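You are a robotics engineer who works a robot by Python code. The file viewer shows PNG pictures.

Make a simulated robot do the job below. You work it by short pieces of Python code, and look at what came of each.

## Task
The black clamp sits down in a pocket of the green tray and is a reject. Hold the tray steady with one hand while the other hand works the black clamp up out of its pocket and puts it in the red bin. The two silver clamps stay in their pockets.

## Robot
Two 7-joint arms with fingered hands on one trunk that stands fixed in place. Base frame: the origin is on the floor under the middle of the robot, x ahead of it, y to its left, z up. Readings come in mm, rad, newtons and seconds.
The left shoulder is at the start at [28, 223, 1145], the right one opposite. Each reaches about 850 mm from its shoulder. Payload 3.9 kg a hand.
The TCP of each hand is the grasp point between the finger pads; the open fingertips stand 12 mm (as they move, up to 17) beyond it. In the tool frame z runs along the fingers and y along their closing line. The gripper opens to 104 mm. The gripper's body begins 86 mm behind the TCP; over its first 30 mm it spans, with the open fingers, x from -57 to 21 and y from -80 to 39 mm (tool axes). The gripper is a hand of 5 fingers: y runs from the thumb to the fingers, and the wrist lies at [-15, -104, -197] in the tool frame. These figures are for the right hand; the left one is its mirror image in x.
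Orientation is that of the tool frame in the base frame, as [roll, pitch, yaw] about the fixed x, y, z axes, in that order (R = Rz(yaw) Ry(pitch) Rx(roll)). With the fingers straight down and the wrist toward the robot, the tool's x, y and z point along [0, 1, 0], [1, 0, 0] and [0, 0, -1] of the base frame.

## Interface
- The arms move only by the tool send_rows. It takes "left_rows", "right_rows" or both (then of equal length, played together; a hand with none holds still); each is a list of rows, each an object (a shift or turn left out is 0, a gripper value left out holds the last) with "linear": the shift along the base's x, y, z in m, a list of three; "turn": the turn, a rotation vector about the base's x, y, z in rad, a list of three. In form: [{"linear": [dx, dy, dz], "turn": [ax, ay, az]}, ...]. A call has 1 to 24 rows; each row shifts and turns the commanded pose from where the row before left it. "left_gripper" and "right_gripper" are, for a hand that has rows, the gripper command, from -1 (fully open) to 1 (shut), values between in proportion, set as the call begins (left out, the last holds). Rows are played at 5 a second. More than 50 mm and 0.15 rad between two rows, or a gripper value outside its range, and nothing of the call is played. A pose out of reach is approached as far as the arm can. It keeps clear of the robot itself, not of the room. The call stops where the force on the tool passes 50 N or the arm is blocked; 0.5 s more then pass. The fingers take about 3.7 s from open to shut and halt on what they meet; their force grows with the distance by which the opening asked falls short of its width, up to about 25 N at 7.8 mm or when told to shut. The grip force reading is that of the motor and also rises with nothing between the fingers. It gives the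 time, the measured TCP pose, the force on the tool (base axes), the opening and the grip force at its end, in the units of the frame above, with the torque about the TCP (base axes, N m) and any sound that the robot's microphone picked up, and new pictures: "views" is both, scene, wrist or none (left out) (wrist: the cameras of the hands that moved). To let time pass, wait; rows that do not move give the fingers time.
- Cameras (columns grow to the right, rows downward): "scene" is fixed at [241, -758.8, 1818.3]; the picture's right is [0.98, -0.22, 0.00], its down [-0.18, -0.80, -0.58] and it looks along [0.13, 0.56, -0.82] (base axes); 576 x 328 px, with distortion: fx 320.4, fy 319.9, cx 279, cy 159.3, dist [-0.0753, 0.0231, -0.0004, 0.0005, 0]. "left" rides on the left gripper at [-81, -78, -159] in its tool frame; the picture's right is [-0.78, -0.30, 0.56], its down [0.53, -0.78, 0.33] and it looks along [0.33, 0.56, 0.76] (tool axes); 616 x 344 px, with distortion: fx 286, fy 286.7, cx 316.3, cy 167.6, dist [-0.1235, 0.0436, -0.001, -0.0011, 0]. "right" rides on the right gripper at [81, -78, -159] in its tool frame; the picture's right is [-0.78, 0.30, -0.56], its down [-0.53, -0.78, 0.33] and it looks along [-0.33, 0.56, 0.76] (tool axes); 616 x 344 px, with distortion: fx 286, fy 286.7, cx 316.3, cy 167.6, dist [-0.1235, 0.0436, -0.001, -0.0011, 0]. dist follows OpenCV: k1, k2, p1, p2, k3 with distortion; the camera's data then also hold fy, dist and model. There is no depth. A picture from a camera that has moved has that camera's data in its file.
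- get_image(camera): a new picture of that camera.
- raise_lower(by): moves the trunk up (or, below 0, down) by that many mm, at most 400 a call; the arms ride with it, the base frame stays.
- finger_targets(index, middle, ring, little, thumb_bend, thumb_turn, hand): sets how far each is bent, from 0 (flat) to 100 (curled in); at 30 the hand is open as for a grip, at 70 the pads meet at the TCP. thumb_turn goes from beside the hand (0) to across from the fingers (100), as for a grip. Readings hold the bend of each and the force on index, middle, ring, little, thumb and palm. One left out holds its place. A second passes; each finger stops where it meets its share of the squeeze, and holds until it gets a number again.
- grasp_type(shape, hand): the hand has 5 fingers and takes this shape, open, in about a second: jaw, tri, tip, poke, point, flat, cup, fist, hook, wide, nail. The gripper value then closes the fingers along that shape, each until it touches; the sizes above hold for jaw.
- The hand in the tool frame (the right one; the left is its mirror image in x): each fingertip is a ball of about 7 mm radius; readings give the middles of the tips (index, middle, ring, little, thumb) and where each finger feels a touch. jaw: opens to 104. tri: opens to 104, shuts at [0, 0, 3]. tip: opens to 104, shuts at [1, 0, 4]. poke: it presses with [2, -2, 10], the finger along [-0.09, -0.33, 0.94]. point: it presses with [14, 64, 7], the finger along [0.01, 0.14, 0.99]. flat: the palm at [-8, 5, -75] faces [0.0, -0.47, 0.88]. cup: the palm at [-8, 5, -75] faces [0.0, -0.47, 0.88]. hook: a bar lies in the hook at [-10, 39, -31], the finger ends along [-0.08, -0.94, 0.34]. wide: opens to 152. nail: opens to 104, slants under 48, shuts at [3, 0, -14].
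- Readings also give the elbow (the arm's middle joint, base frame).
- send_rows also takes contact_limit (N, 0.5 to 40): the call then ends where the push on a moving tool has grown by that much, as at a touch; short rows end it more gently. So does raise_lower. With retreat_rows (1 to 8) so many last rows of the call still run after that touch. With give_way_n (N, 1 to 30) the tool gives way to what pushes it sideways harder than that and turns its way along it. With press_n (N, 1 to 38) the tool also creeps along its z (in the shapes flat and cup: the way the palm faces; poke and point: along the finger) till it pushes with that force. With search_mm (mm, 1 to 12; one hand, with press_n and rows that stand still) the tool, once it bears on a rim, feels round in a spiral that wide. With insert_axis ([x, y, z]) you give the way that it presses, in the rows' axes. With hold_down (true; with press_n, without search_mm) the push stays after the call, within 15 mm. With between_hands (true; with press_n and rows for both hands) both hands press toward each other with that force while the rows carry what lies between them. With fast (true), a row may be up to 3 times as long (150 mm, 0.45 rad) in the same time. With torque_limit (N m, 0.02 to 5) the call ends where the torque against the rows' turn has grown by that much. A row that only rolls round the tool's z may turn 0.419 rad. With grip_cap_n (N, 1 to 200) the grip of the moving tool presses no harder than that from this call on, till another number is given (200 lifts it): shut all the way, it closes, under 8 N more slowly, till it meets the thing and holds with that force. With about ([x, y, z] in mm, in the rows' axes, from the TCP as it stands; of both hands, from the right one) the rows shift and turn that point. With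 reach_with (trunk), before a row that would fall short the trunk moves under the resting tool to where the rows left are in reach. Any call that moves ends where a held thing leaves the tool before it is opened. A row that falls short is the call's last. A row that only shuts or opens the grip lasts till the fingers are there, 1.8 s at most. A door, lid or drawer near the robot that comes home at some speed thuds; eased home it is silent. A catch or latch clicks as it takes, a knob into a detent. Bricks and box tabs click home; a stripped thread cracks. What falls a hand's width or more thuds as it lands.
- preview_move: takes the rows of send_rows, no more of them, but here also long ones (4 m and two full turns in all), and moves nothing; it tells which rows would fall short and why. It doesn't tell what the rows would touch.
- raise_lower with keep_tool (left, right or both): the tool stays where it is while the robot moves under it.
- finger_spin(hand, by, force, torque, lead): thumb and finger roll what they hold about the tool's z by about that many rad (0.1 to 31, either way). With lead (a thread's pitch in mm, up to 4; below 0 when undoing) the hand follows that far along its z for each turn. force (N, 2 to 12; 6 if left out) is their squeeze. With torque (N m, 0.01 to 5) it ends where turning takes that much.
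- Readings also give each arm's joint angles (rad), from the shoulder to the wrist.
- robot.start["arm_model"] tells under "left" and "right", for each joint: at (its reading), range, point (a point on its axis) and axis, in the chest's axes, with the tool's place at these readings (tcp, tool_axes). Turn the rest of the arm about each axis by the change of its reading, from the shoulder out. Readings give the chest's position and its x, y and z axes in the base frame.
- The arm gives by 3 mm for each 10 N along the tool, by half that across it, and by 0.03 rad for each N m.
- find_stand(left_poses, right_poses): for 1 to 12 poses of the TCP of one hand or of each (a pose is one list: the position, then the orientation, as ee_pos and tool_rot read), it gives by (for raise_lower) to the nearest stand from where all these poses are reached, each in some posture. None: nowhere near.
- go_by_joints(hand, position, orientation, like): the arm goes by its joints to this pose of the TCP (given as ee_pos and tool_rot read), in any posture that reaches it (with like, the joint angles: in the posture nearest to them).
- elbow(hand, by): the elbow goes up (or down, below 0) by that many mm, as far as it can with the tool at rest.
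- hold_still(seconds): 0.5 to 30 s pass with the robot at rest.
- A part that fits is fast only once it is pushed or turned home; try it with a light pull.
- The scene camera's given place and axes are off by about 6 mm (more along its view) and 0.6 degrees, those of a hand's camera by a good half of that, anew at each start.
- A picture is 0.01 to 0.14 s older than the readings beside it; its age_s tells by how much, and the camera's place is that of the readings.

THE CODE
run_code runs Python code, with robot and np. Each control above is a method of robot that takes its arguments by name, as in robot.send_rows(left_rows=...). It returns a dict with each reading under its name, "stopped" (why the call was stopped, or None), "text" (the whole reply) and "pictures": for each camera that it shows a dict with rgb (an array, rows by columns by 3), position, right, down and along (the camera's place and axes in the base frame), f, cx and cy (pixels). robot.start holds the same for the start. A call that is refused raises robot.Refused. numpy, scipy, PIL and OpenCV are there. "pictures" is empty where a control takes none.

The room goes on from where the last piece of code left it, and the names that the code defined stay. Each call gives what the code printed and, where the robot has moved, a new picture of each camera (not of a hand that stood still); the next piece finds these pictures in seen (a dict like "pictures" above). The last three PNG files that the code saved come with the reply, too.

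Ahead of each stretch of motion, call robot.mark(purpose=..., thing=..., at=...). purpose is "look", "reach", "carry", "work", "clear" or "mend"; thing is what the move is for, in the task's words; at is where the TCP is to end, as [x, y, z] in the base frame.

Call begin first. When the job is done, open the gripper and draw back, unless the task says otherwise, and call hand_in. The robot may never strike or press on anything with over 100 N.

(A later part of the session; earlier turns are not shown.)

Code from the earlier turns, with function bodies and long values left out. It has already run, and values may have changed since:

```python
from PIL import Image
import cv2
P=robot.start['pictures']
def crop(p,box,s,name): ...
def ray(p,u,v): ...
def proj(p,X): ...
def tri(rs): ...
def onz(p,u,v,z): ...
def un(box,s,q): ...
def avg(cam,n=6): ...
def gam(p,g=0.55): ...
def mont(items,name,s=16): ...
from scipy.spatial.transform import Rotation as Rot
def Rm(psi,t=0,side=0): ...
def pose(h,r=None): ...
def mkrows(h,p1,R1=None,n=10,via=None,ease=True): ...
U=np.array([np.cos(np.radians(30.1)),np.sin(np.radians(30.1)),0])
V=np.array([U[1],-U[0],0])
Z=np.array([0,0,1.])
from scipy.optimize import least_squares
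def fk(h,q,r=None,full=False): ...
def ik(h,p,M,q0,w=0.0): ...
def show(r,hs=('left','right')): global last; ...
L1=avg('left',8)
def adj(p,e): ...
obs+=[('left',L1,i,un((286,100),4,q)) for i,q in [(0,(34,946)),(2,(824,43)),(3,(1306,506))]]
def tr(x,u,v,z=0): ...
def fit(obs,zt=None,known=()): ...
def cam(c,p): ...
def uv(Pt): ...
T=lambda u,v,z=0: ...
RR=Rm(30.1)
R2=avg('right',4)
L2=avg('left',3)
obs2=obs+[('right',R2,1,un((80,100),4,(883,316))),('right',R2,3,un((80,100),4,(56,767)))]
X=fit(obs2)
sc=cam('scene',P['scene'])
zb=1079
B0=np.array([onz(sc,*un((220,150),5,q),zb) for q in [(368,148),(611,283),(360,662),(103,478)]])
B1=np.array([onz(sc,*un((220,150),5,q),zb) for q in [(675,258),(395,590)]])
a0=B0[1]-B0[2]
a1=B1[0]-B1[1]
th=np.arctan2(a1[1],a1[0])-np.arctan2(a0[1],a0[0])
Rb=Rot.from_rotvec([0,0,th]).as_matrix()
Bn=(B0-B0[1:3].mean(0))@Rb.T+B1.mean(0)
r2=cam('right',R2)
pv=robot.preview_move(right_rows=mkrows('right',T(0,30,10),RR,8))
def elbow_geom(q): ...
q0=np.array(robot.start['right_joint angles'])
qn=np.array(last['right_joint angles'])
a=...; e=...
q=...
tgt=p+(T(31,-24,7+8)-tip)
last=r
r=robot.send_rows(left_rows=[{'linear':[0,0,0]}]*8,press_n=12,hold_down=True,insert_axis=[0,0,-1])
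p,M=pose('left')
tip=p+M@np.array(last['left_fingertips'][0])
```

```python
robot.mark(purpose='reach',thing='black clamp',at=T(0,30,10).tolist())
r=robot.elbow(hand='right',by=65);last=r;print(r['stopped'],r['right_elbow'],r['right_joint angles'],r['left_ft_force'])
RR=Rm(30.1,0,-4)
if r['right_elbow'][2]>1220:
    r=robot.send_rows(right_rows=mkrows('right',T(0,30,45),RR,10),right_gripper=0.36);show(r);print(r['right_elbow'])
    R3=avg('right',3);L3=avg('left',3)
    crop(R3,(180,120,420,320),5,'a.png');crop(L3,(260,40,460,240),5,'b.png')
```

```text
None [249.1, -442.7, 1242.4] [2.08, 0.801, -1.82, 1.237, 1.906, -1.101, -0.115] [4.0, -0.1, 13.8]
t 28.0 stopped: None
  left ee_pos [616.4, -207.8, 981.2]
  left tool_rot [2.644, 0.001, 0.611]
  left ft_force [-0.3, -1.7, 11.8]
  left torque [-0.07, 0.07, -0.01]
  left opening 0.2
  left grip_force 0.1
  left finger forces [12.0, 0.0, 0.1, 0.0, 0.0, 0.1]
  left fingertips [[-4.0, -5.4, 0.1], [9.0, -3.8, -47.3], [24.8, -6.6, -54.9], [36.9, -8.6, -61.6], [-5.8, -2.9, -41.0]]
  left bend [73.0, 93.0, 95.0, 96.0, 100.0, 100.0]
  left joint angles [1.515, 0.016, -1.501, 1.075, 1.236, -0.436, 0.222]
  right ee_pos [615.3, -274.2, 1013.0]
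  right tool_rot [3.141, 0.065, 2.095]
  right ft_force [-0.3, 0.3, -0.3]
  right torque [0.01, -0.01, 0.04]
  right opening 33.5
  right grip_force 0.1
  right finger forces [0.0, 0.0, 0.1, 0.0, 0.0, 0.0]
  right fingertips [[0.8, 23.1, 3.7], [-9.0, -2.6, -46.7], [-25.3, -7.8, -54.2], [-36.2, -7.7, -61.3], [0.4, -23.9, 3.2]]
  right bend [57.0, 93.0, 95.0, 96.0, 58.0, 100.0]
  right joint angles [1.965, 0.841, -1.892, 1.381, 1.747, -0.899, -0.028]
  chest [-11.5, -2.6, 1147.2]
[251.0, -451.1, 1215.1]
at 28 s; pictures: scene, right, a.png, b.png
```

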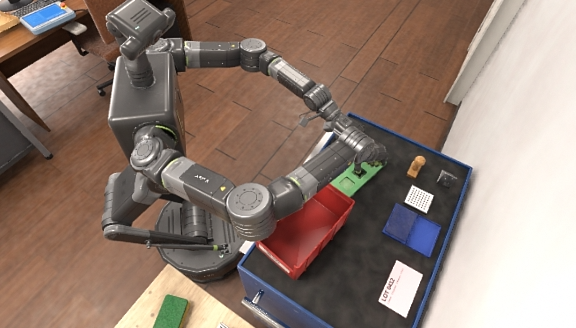

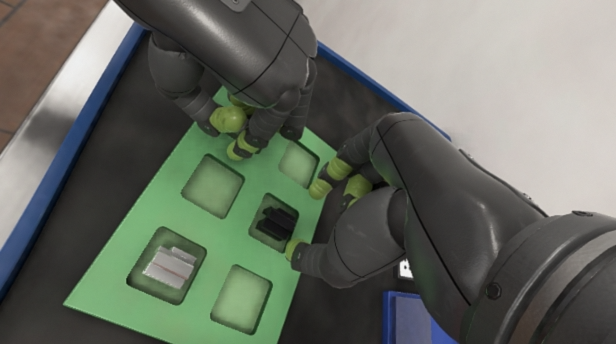

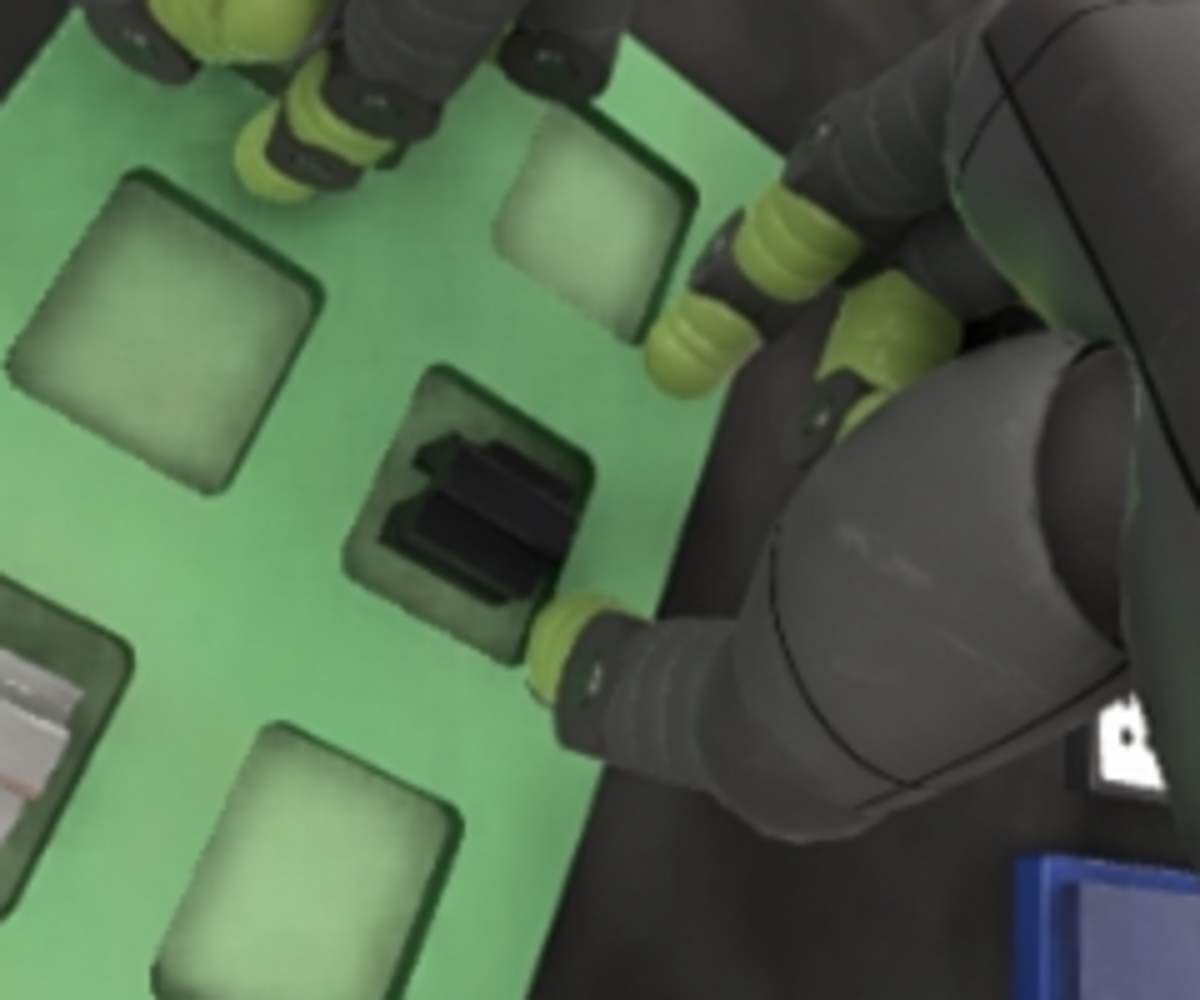

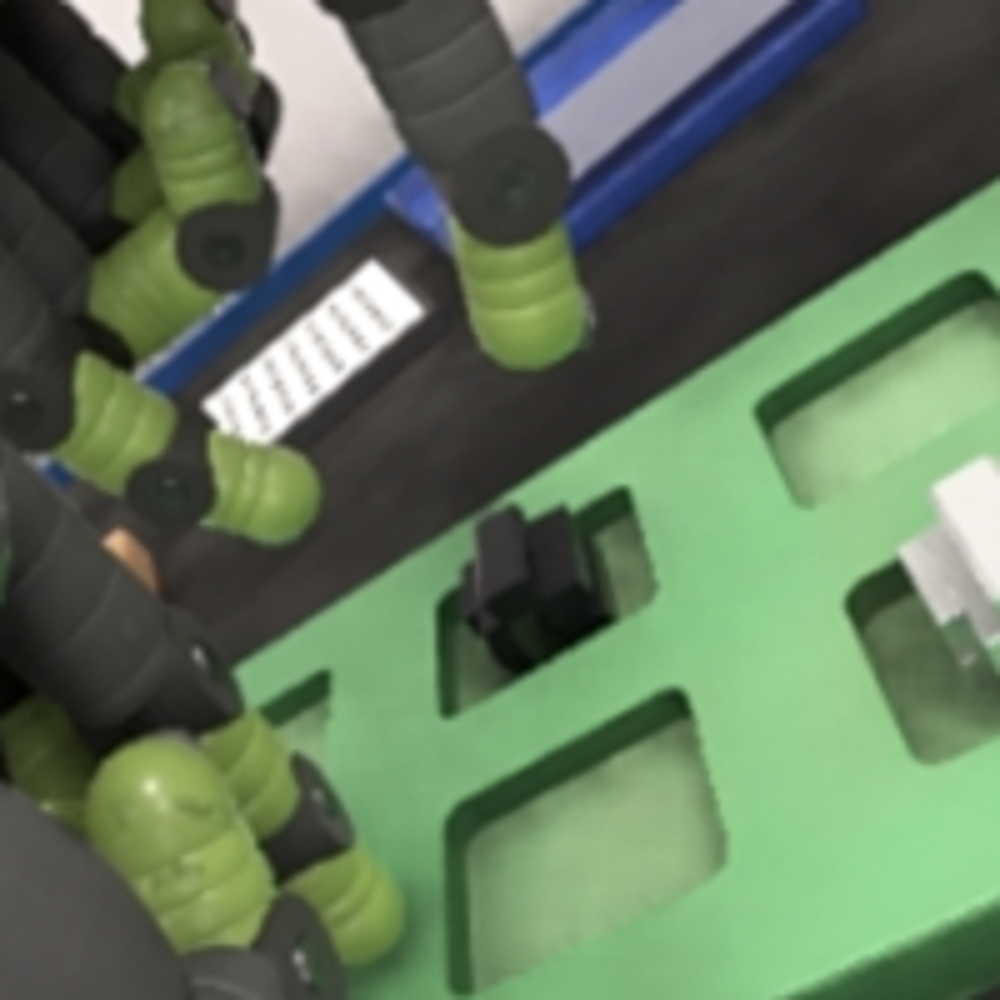

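```python
p,M=pose('right');ft=np.array(last['right_fingertips']);ti=p+M@ft[0];tt=p+M@ft[4];print(uv(ti),uv(tt))
known=[('right',R3,ti,un((180,120),5,(686,357))),('left',L3,ti,un((260,40),5,(276,500))),('left',L3,tt,un((260,40),5,(530,320)))]
for c,pp,Xk,q in known: print(proj(cam(c,pp),Xk)[0]-q)
print((proj(cam('right',R3),tt)[0]+.5-[180,120])*5)
obs3=obs2+[('right',R3,3,(62.5,304))]
X=fit(obs3,zt=968.3,known=known)
for c,pp,Xk,q in known: print(proj(cam(c,pp),Xk)[0]-q)
print([uv(onz(cam('right',R3),*un((180,120),5,q),X[2])) for q in [(432,357),(602,462),(518,672),(335,570)]])
print([uv(onz(cam('left',L3),*un((260,40),5,q),X[2])) for q in [(440,724),(436,602),(630,480),(663,597)]])
print(uv(ti),uv(tt))
def overlay(pp,c,box,s,name,pts):
    im=np.array(Image.fromarray(gam(pp,.55)['rgb']).crop(box).resize(((box[2]-box[0])*s,(box[3]-box[1])*s),Image.BICUBIC))
    for poly in pts:
        q=((proj(cam(c,pp),[T(*a) for a in poly])+.5-box[:2])*s).round().astype(np.int32);cv2.polylines(im,[q],True,(255,0,0),1)
    Image.fromarray(im).save(name)
mod=[[(3.8,16,10.8),(3.8,39,10.8),(-3.8,39,10.8),(-3.8,16,10.8)],[(-3.8,16,6.5),(-3.8,39,6.5),(-10,39,6.5),(-10,16,6.5)],[(3.8,22.5,6.5),(3.8,39,6.5),(10,39,6.5),(10,22.5,6.5)]]
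overlay(R3,'right',(240,185,310,260),12,'a.png',mod);overlay(L3,'left',(338,128,398,190),14,'b.png',mod)
```

```text
[22.6 29.1 40.9] [-24.4  29.4  41.4]
[ 2.158 -3.601]
[-3.321 -2.404]
[-4.491 -1.444]
[597.088 630.465]
[ 601.833 -246.627  969.82     0.522  201.049  130.393] 72.32287692689864 [0.536 0.548 0.539 0.002 0.591 0.474]
[[-0.667 -1.556 -1.919  0.006  0.001 -0.002]
 [ 5.579 -0.064 -1.967 -0.001 -0.011  0.009]
 [-1.889  3.769 -0.228  0.001 -0.004  0.003]]
[-0.916 -0.687]
[-0.384 -2.198]
[-1.788 -1.183]
[array([18.3,  8.7,  0. ]), array([19. , 44.1,  0. ]), array([-19.8,  43.4,   0. ]), array([-19.8,   9.1,   0. ])]
[array([17.8,  8.7,  0. ]), array([18.1, 43.6,  0. ]), array([-21.6,  44.4,   0. ]), array([-22. ,   8.4,   0. ])]
[21.  30.  39.4] [-26.   30.5  39.9]
at 28 s; pictures: a.png, b.png
```

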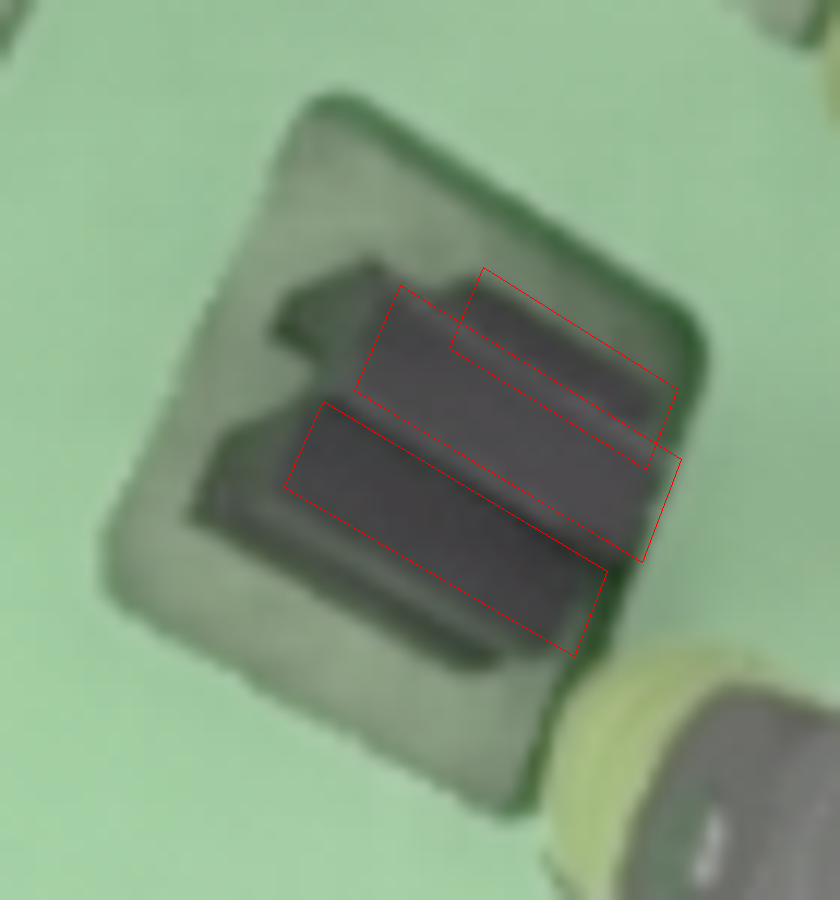

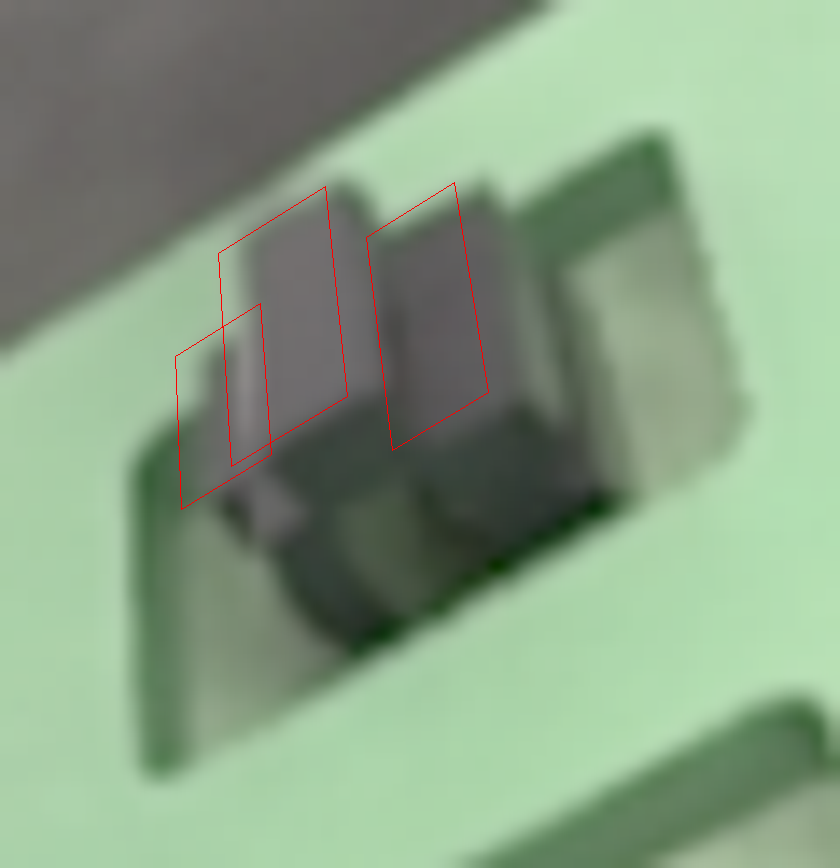

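```python
p,M=pose('right');tgt=p+1.0*U-0.8*V-30*Z
robot.mark(purpose='reach',thing='black clamp',at=(tgt-4*Z).tolist())
last=robot.send_rows(right_rows=mkrows('right',tgt,None,5),right_gripper=0.46);print(last['right_ee_pos'],last['right_ft_force'],last['right_finger forces'])
r=robot.send_rows(right_rows=[{'linear':[0,0,0]}]*4,press_n=3,insert_axis=[0,0,-1]);show(r);print(r['right_elbow']);print([l for l in r['text'].split('\n') if 'touch' in l or 'press' in l or 'push' in l])
R4=avg('right',2);L4=avg('left',2)
crop(R4,(250,160,370,280),8,'a.png');crop(L4,(310,90,430,210),8,'b.png')
```

```text
[615.6, -272.8, 983.6] [0.5, -1.0, 2.0] [0.9, 0.1, 0.0, 0.0, 1.8, 0.0]
t 30.8 stopped: None
  left ee_pos [615.4, -208.6, 981.2]
  left tool_rot [2.645, 0.002, 0.608]
  left ft_force [-1.4, -1.3, 11.8]
  left torque [-0.13, 0.04, 0.02]
  left opening 0.2
  left grip_force 0.1
  left finger forces [11.3, 0.0, 0.1, 0.0, 0.0, 0.0]
  left fingertips [[-3.9, -5.2, 1.0], [9.0, -3.8, -47.3], [24.8, -6.6, -54.9], [36.9, -8.6, -61.6], [-5.8, -2.9, -41.0]]
  left bend [73.0, 93.0, 95.0, 96.0, 100.0, 100.0]
  left joint angles [1.513, 0.016, -1.503, 1.073, 1.239, -0.436, 0.218]
  right ee_pos [617.2, -272.7, 984.7]
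  right tool_rot [3.141, 0.067, 2.097]
  right ft_force [-0.7, 0.4, 2.9]
  right torque [0.03, -0.06, 0.01]
  right opening 25.2
  right grip_force 0.1
  right finger forces [3.3, 0.1, 0.1, 0.0, 0.0, 0.1]
  right fingertips [[0.2, 20.3, 3.9], [-7.5, -4.2, -47.4], [-25.3, -7.8, -54.2], [-36.2, -7.6, -61.4], [-0.3, -22.3, 2.6]]
  right bend [59.0, 93.0, 95.0, 96.0, 59.0, 100.0]
  right joint angles [1.911, 0.843, -1.895, 1.393, 1.712, -0.845, -0.012]
  chest [-10.8, -2.2, 1147.9]
[253.1, -455.8, 1204.5]
['left_still pressing with: 12', 'left_touch: [[-6.6, -3.2, 9.2], -, -, -, -]', 'right_touch: [[3.2, 22.9, 12.3], -, -, -, -]']
at 31 s; pictures: scene, right, a.png, b.png
```

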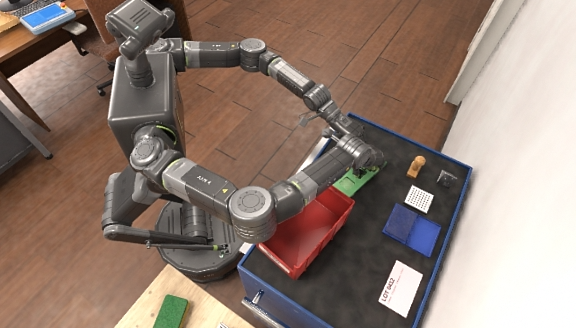

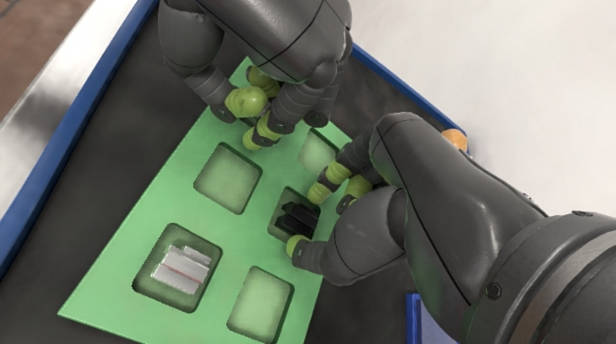

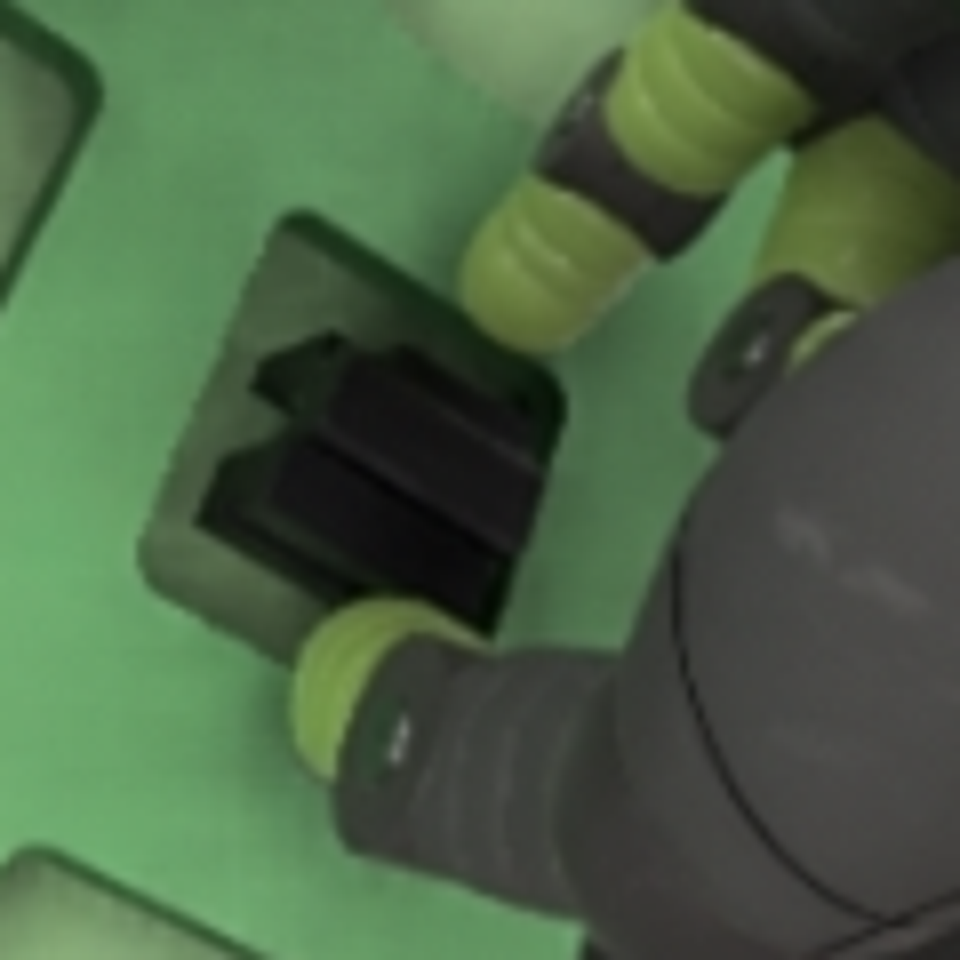

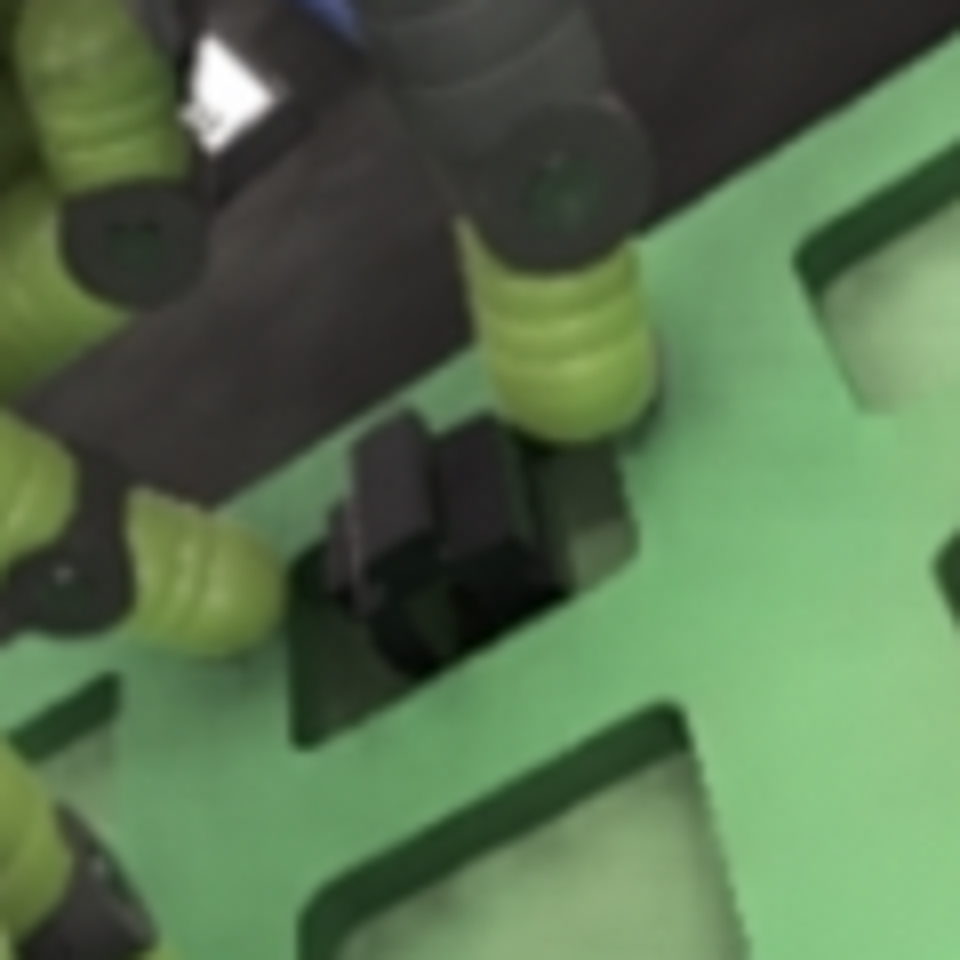

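```python
def tl(r): print([l for l in r['text'].split('\n') if any(w in l for w in ('touch','press','push','sound','squeeze','slip'))])
robot.mark(purpose='work',thing='black clamp',at=last['right_ee_pos'])
r=robot.send_rows(right_rows=[{'linear':[0,0,0]}]*4,right_gripper=1,grip_cap_n=9,press_n=3,insert_axis=[0,0,-1]);show(r,['right']);tl(r)
R4=avg('right',2);L4=avg('left',2)
crop(gam(R4,.7),(250,160,370,280),8,'a.png');crop(gam(L4,.7),(310,90,430,210),8,'b.png')
```

```text
t 32.7 stopped: None
  right ee_pos [616.1, -272.5, 985.6]
  right tool_rot [3.14, 0.068, 2.096]
  right ft_force [0.5, -0.9, 5.4]
  right torque [0.04, 0.0, 0.0]
  right opening 12.7
  right grip_force 5.3
  right finger forces [4.4, 0.0, 0.0, 0.0, 3.8, 0.0]
  right fingertips [[1.1, 10.9, 4.2], [-8.1, -2.2, -52.9], [-25.0, -5.8, -61.0], [-37.2, -6.9, -66.8], [0.8, -14.2, 3.4]]
  right bend [66.0, 97.0, 99.0, 100.0, 64.0, 100.0]
  right joint angles [1.913, 0.843, -1.894, 1.389, 1.714, -0.848, -0.016]
  chest [-10.8, -2.0, 1147.9]
['left_still pressing with: 12', 'left_touch: [[-5.7, -2.7, 9.2], -, -, -, -]', 'right_touch: [[0.9, 7.6, 7.6], -, -, -, [0.5, -12.5, 8.3]]']
at 33 s; pictures: scene, right, a.png, b.png
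```

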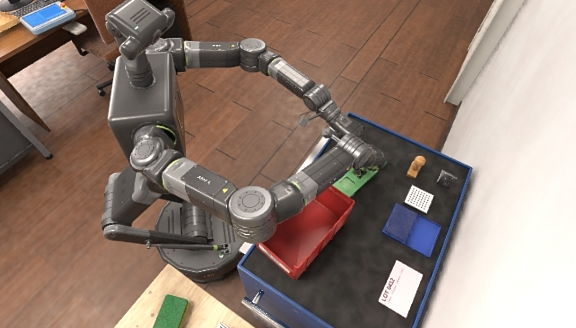

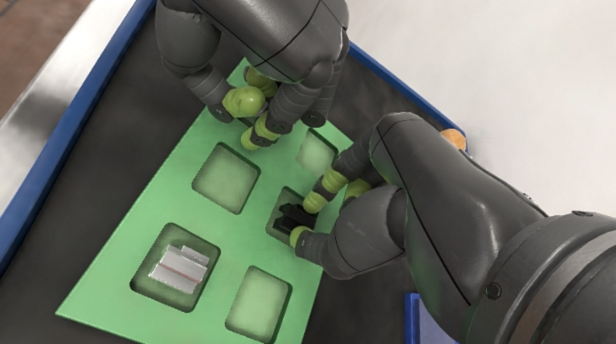

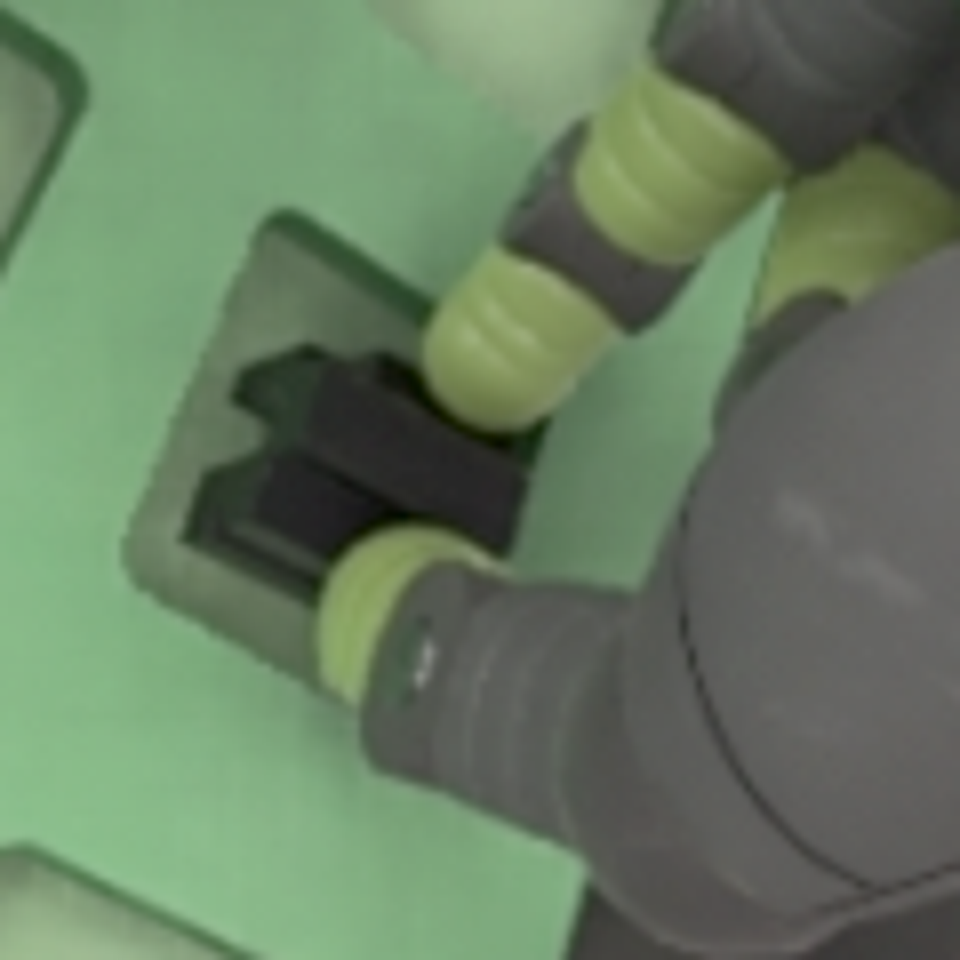

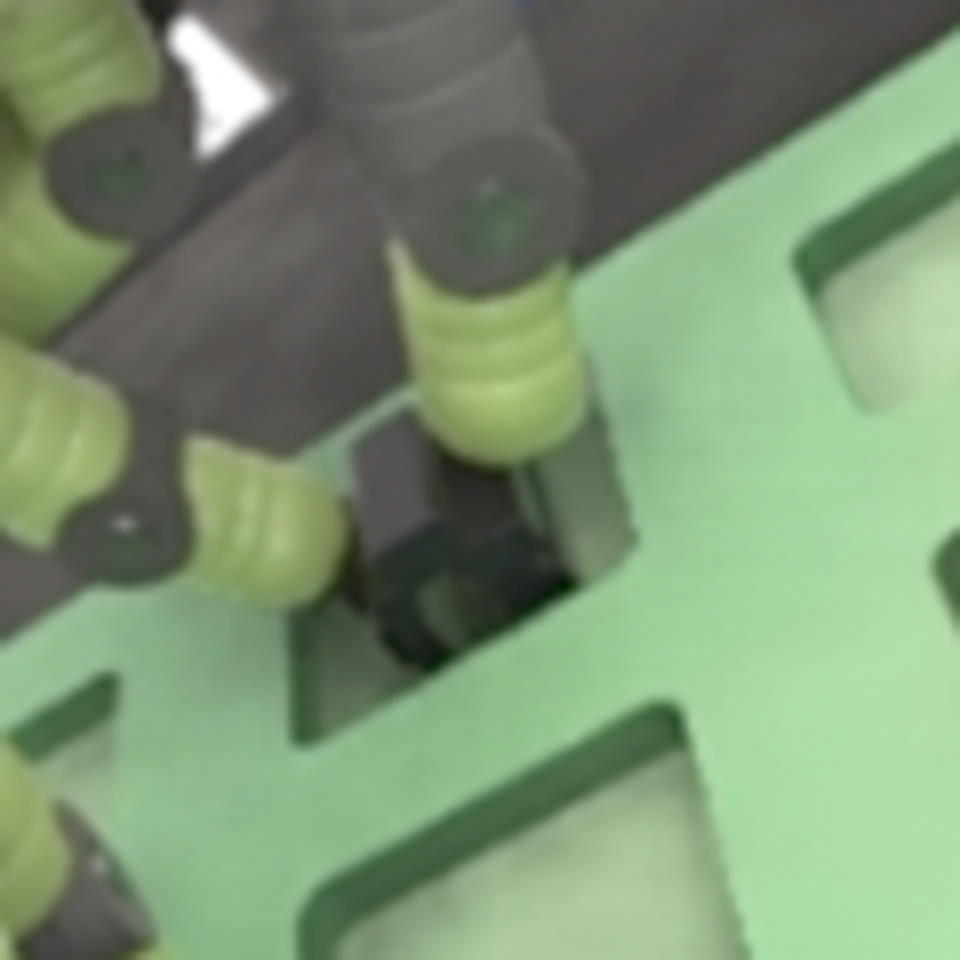

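```python
from scipy.ndimage import map_coordinates,gaussian_filter
def edges_fit(pp,c,segs,it=4):
    base=cam(c,pp);e=np.zeros(6)
    g=gaussian_filter(pp['rgb'][:,:,1].astype(float),0.6)
    for k in range(it):
        q=adj(base,e);Xs=[];ms=[];ns=[]
        for a,b in segs:
            for s in np.linspace(0,1,9):
                Pt=T(*(np.array(a)*(1-s)+np.array(b)*s));m=proj(q,Pt)[0]
                d=proj(q,Pt+(T(*b)-T(*a))*0.01)[0]-m;d/=np.linalg.norm(d);n=np.array([-d[1],d[0]])
                w=4 if k==0 else 1.5
                ts=np.arange(-w,w+.01,.1);v=map_coordinates(g,[m[1]+ts*n[1],m[0]+ts*n[0]],order=3)
                j=np.argmax(abs(np.gradient(v)));Xs.append(Pt);ms.append(m+ts[j]*n);ns.append(n)
        Xs,ms,ns=map(np.array,(Xs,ms,ns))
        s=least_squares(lambda e:np.r_[((proj(adj(base,e),Xs)-ms)*ns).sum(1),e[:3]/10,e[3:]/0.02],e,loss='soft_l1',f_scale=.3,x_scale=[1,1,1,.003,.003,.003]);e=s.x
    print(c,e,np.median(abs(s.fun)));return adj(base,e)
segR=[((-100.3,-60),(-100.3,0)),((-95,-65),(40,-65)),((-70,65),(-30,65)),((-80.5,-42),(-80.5,-14)),((-41.8,-42),(-41.8,-14)),((-76,-45.2),(-46,-45.2)),((-76,-9.8),(-46,-9.8)),((-19.3,13),(-19.3,22)),((-15,9.8),(15,9.8))]
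segL=[((-100.3,-60),(-100.3,60)),((-95,65),(-35,65)),((-95,-65),(25,-65)),((-80.5,-42),(-80.5,-14)),((-41.8,-42),(-41.8,-14)),((-15,9.8),(15,9.8)),((-15,-9.8),(15,-9.8)),((-76,45.2),(-46,45.2))]
cR=edges_fit(R4,'right',segR);cL=edges_fit(L4,'left',segL)
def t2(a,b):
    Xk,e=tri([ray(cR,*un((250,160),8,a)),ray(cL,*un((310,90),8,b))]);return uv(Xk),e
print('index',t2((497,355),(275,533)));print('thumb',t2((412,622),(503,385)))
print('ridge far -u',t2((512,553),(412,408)),'ridge near -u',t2((305,435),(436,520)),'shoulder near -u',t2((250,515),(515,510)))
p,M=pose('right');ft=np.array(last['right_fingertips']);print(uv(p+M@ft[0]),uv(p+M@ft[4]),X[:3])
def ov(q,box,s,name,pts):
    im=np.array(Image.fromarray(gam(q,.55)['rgb']).crop(box).resize(((box[2]-box[0])*s,(box[3]-box[1])*s),Image.BICUBIC))
    for poly in pts:
        z=((proj(q,[T(*a) for a in poly])+.5-box[:2])*s).round().astype(np.int32);cv2.polylines(im,[z],True,(255,0,0),1)
    Image.fromarray(im).save(name)
pk=[[(19.3,9.8),(19.3,45.2),(-19.3,45.2),(-19.3,9.8)]]
ov(cR,(255,175,335,255),12,'a.png',mod+pk);ov(cL,(320,110,400,190),12,'b.png',mod+pk)
```

```text
right [-0.503  0.767  0.611  0.003  0.009 -0.   ] 0.21024211024903486
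left [-2.789 -0.35   5.378  0.003  0.015  0.001] 0.10714560284493452
index (array([13.1, 32.1, 10. ]), [0.1, 0.1])
thumb (array([-13.8,  32.7,  10.3]), [0.3, 0.3])
ridge far -u (array([-3.3, 40.2,  9.8]), [0.4, 0.4]) ridge near -u (array([-4.5, 17. , 10.4]), [0.4, 0.4]) shoulder near -u (array([-11.4,  16.6,   7. ]), [0.0, 0.0])
[10.4 28.7 11.5] [-14.7  29.   12.3] [ 601.833 -246.627  969.82 ]
at 33 s; pictures: a.png, b.png
```

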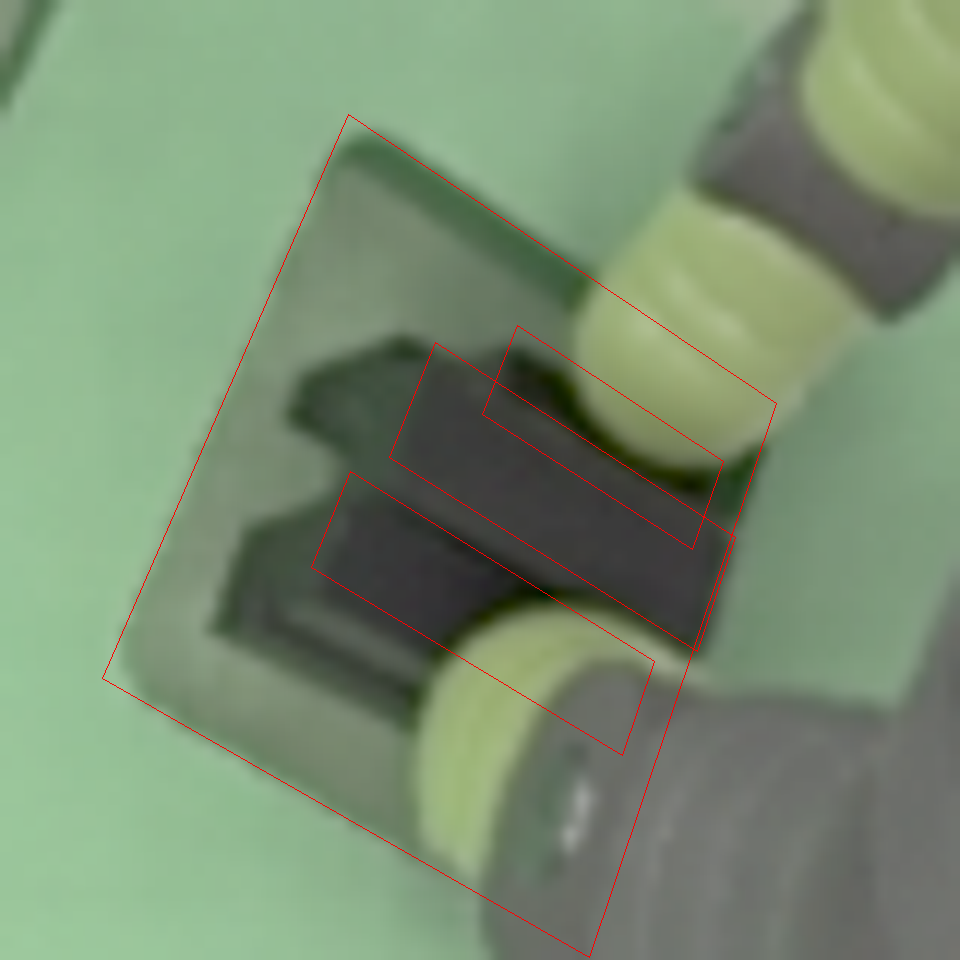

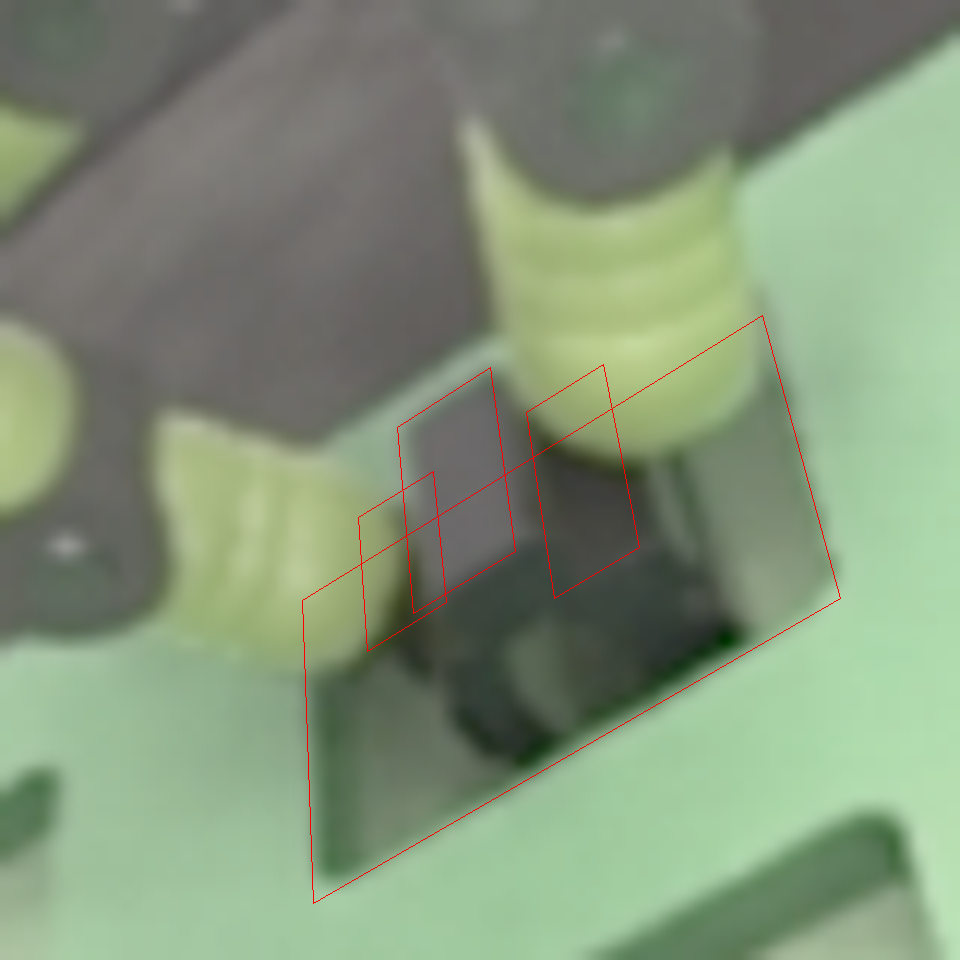

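```python
p,M=pose('right')
robot.mark(purpose='mend',thing='black clamp (grip it lower)',at=(p-19*Z).tolist())
d=(-1.5*V+7*Z)/1000
r=robot.send_rows(right_rows=[{'linear':[0,0,0]},{'linear':(d*.3).tolist()},{'linear':(d*.7).tolist()}],right_gripper=0.45);last=r
r=robot.grasp_type(shape='nail',hand='right');show(r,['right'])
r=robot.send_rows(right_rows=[{'linear':[0,0,-0.0003]}]*9+[{'linear':[0,0,-0.001]}]*4,right_gripper=0.46);show(r,['right']);tl(r);print(r['right_elbow'])
R4=avg('right',2);L4=avg('left',2)
crop(gam(R4,.7),(250,160,370,280),8,'a.png');crop(gam(L4,.7),(300,80,420,200),8,'b.png')
```

```text
t 36.3 stopped: None
  right ee_pos [614.4, -271.1, 990.2]
  right tool_rot [3.141, 0.067, 2.097]
  right ft_force [-0.6, -1.2, 0.3]
  right torque [-0.01, -0.01, -0.01]
  right opening 96.4
  right grip_force 0.2
  right finger forces [0.1, 0.0, 0.0, 0.0, 0.0, 0.0]
  right fingertips [[1.0, 58.0, 2.0], [-8.7, -3.5, -47.4], [-24.7, -7.0, -55.3], [-35.1, -7.9, -62.1], [-0.8, -59.6, 1.9]]
  right bend [32.0, 93.0, 95.0, 96.0, 30.0, 97.0]
  right joint angles [1.92, 0.845, -1.89, 1.395, 1.712, -0.859, -0.009]
  chest [-11.5, -1.0, 1148.0]
t 41.2 stopped: None
  right ee_pos [616.2, -272.8, 983.9]
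  right tool_rot [-3.14, 0.067, 2.097]
  right ft_force [0.8, 0.0, -0.5]
  right torque [0.02, 0.02, 0.0]
  right opening 28.8
  right grip_force 0.0
  right finger forces [0.1, 0.0, 0.0, 0.0, 0.1, 0.0]
  right fingertips [[1.5, 21.1, -13.8], [-8.7, -3.5, -47.4], [-24.7, -7.0, -55.3], [-37.2, -7.9, -61.2], [1.7, -22.0, -15.4]]
  right bend [71.0, 93.0, 95.0, 96.0, 50.0, 100.0]
  right joint angles [1.906, 0.843, -1.888, 1.389, 1.707, -0.85, -0.012]
  chest [-11.5, -1.3, 1148.0]
['left_still pressing with: 12', 'left_touch: [[-6.3, -3.6, 7.9], -, -, -, -]']
[254.7, -453.9, 1199.7]
at 41 s; pictures: scene, right, a.png, b.png
```

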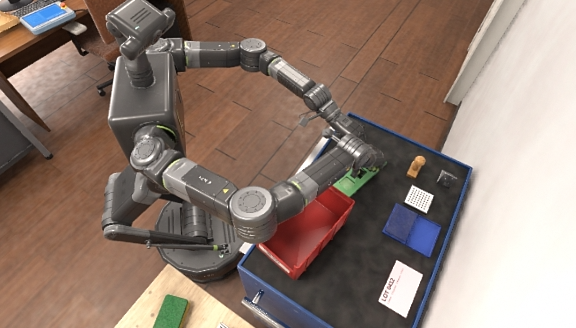

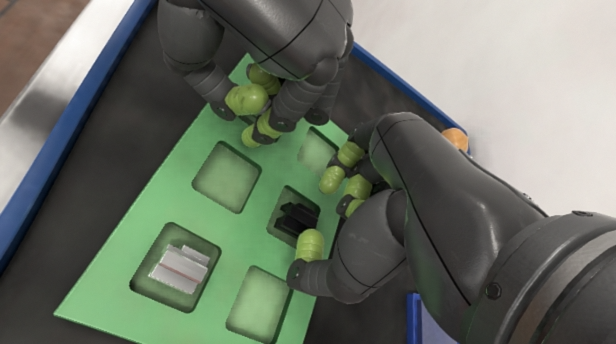

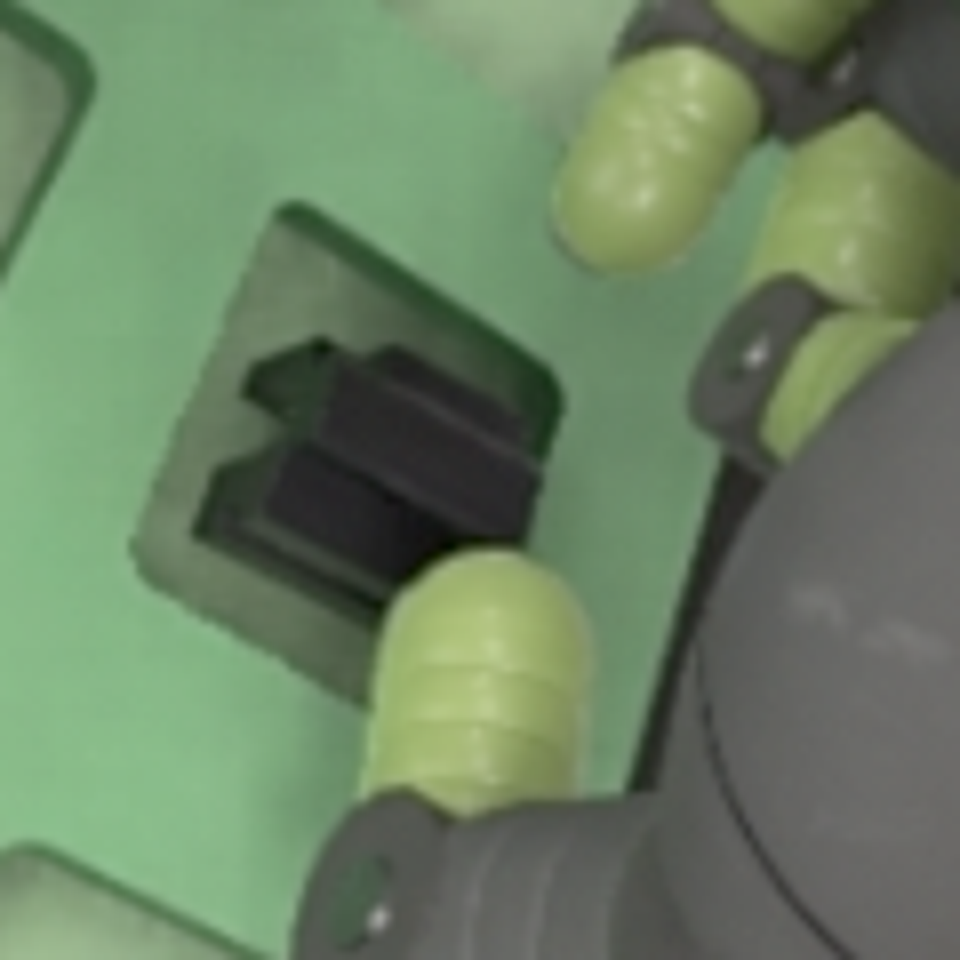

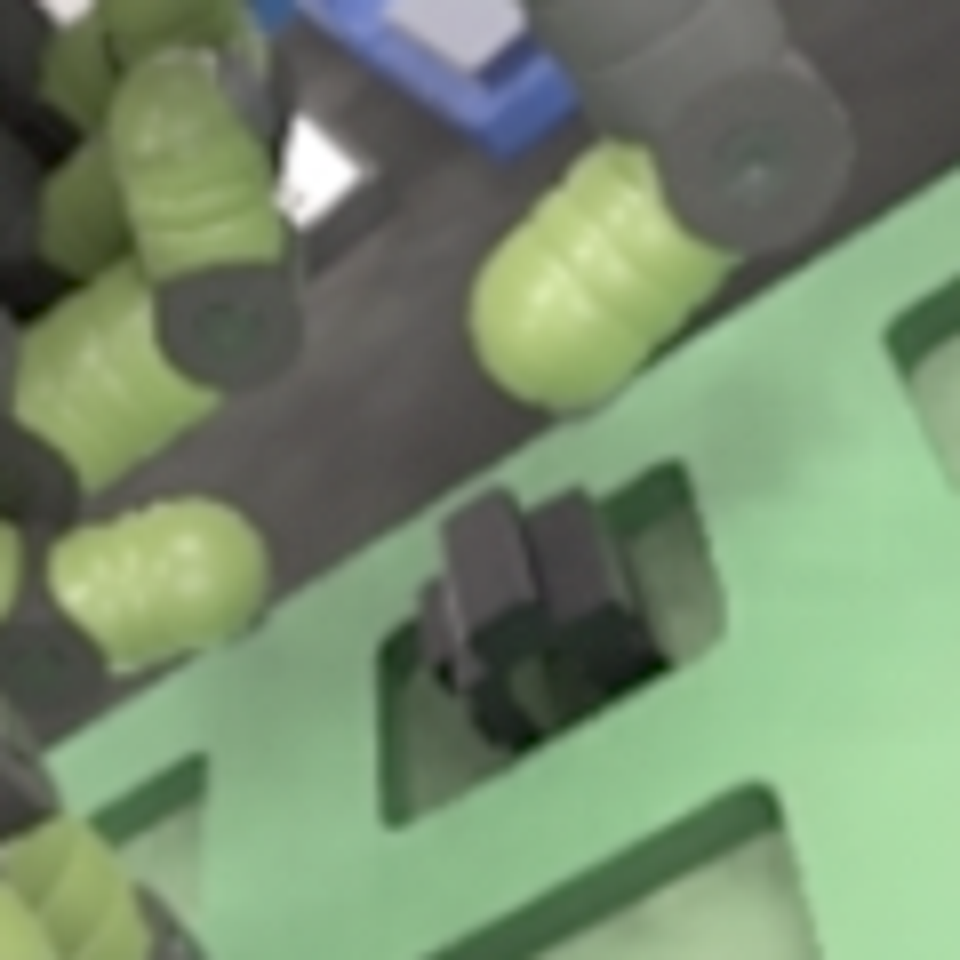

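```python
cR=edges_fit(R4,'right',[s for s in segR if s[0]!=(-70,65)]+[((-70,65),(-50,65))]);cL=edges_fit(L4,'left',[s for s in segL if s[0]!=(-95,65)]+[((-95,65),(-45,65))])
def t2(a,b):
    Xk,e=tri([ray(cR,*un((250,160),8,a)),ray(cL,*un((300,80),8,b))]);return uv(Xk),e
print('index',t2((630,197),(195,572)));print('thumb',t2((487,655),(557,320)));print('thumb joint face',t2((365,880),(755,165)))
print('ridge far -u',t2((522,545),(500,485)),'ridge near -u',t2((315,428),(525,600)),'shoulder near -u',t2((262,505),(605,590)))
p,M=pose('right');ft=np.array(last['right_fingertips']);print(uv(p+M@ft[0]),uv(p+M@ft[4]))
```

```text
right [-0.513  2.81   1.019  0.002  0.005  0.001] 0.19584739794472136
left [-2.243  0.719  5.37   0.003  0.014  0.001] 0.10159418322762787
index (array([23.1, 29.8, 25.1]), [0.2, 0.2])
thumb (array([-20.1,  30.2,  26.1]), [0.0, 0.0])
thumb joint face (array([-42. ,  23.2,  31.5]), [0.7, 0.7])
ridge far -u (array([-3.6, 39.4, 10.6]), [0.4, 0.4]) ridge near -u (array([-4.5, 16.8, 10.6]), [0.3, 0.3]) shoulder near -u (array([-11.2,  16.5,   7.2]), [0.1, 0.1])
[20.5 27.4 27.7] [-22.6  27.2  29.4]
at 41 s; pictures: none, as the robot has not moved
```

```python
p,M=pose('right');tgt=p-1.5*U+0.3*V-14.5*Z
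robot.mark(purpose='reach',thing='black clamp',at=(tgt-3*Z).tolist())
last=robot.send_rows(right_rows=mkrows('right',tgt,None,3));print(last['right_ee_pos'],last['right_ft_force'],last['right_finger forces'])
r=robot.send_rows(right_rows=[{'linear':[0,0,0]}]*4,press_n=4,insert_axis=[0,0,-1]);show(r,['right']);tl(r)
if r['right_ft_force'][2]>2 and r['right_ee_pos'][2]<969.5:
    robot.mark(purpose='work',thing='black clamp',at=r['right_ee_pos'])
    r=robot.send_rows(right_rows=[{'linear':[0,0,0]}]*3,right_gripper=1,grip_cap_n=6,press_n=4,insert_axis=[0,0,-1]);show(r,['right']);tl(r)
R4=avg('right',2);L4=avg('left',2)
crop(gam(R4,.7),(260,150,380,270),8,'a.png');crop(gam(L4,.7),(310,90,430,210),8,'b.png')
```

```text
[613.8, -272.6, 968.8] [-0.4, -1.0, -0.1] [0.1, 0.0, 0.0, 0.0, 0.1, 0.1]
t 43.3 stopped: None
  right ee_pos [615.0, -272.3, 965.1]
  right tool_rot [3.137, 0.066, 2.097]
  right ft_force [0.2, -0.1, 3.4]
  right torque [-0.01, 0.02, -0.03]
  right opening 29.2
  right grip_force 0.1
  right finger forces [3.3, 0.0, 0.0, 0.0, 0.8, 0.0]
  right fingertips [[1.5, 21.1, -13.8], [-8.7, -3.5, -47.4], [-24.7, -7.0, -55.3], [-37.2, -7.9, -61.2], [1.7, -22.0, -15.4]]
  right bend [71.0, 93.0, 95.0, 96.0, 50.0, 100.0]
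  right joint angles [1.871, 0.852, -1.892, 1.405, 1.679, -0.812, 0.002]
  chest [-10.7, -2.1, 1146.4]
['left_still pressing with: 12', 'left_touch: [[-5.5, -3.6, 9.1], -, -, -, -]', 'right_touch: [[6.0, 19.2, -6.6], -, -, -, [2.9, -22.3, -6.9]]']
t 45.3 stopped: None
  right ee_pos [615.1, -272.0, 965.3]
  right tool_rot [3.136, 0.066, 2.097]
  right ft_force [-0.1, 0.5, 3.9]
  right torque [0.06, -0.01, 0.03]
  right opening 16.8
  right grip_force 5.8
  right finger forces [9.1, 0.0, 0.0, 0.0, 6.3, 0.0]
  right fingertips [[3.4, 14.7, -13.9], [-8.4, -4.2, -57.4], [-24.4, -6.3, -64.6], [-36.5, -7.9, -69.2], [2.8, -15.2, -15.1]]
  right bend [73.0, 100.0, 100.0, 100.0, 50.0, 100.0]
  right joint angles [1.871, 0.852, -1.892, 1.405, 1.681, -0.81, 0.0]
  chest [-11.0, -1.9, 1146.3]
['left_still pressing with: 12', 'left_touch: [[-5.2, -3.7, 9.1], -, -, -, -]', 'right_touch: [[1.4, 12.7, -8.2], -, -, -, [0.8, -11.2, -10.7]]']
at 45 s; pictures: scene, right, a.png, b.png
```

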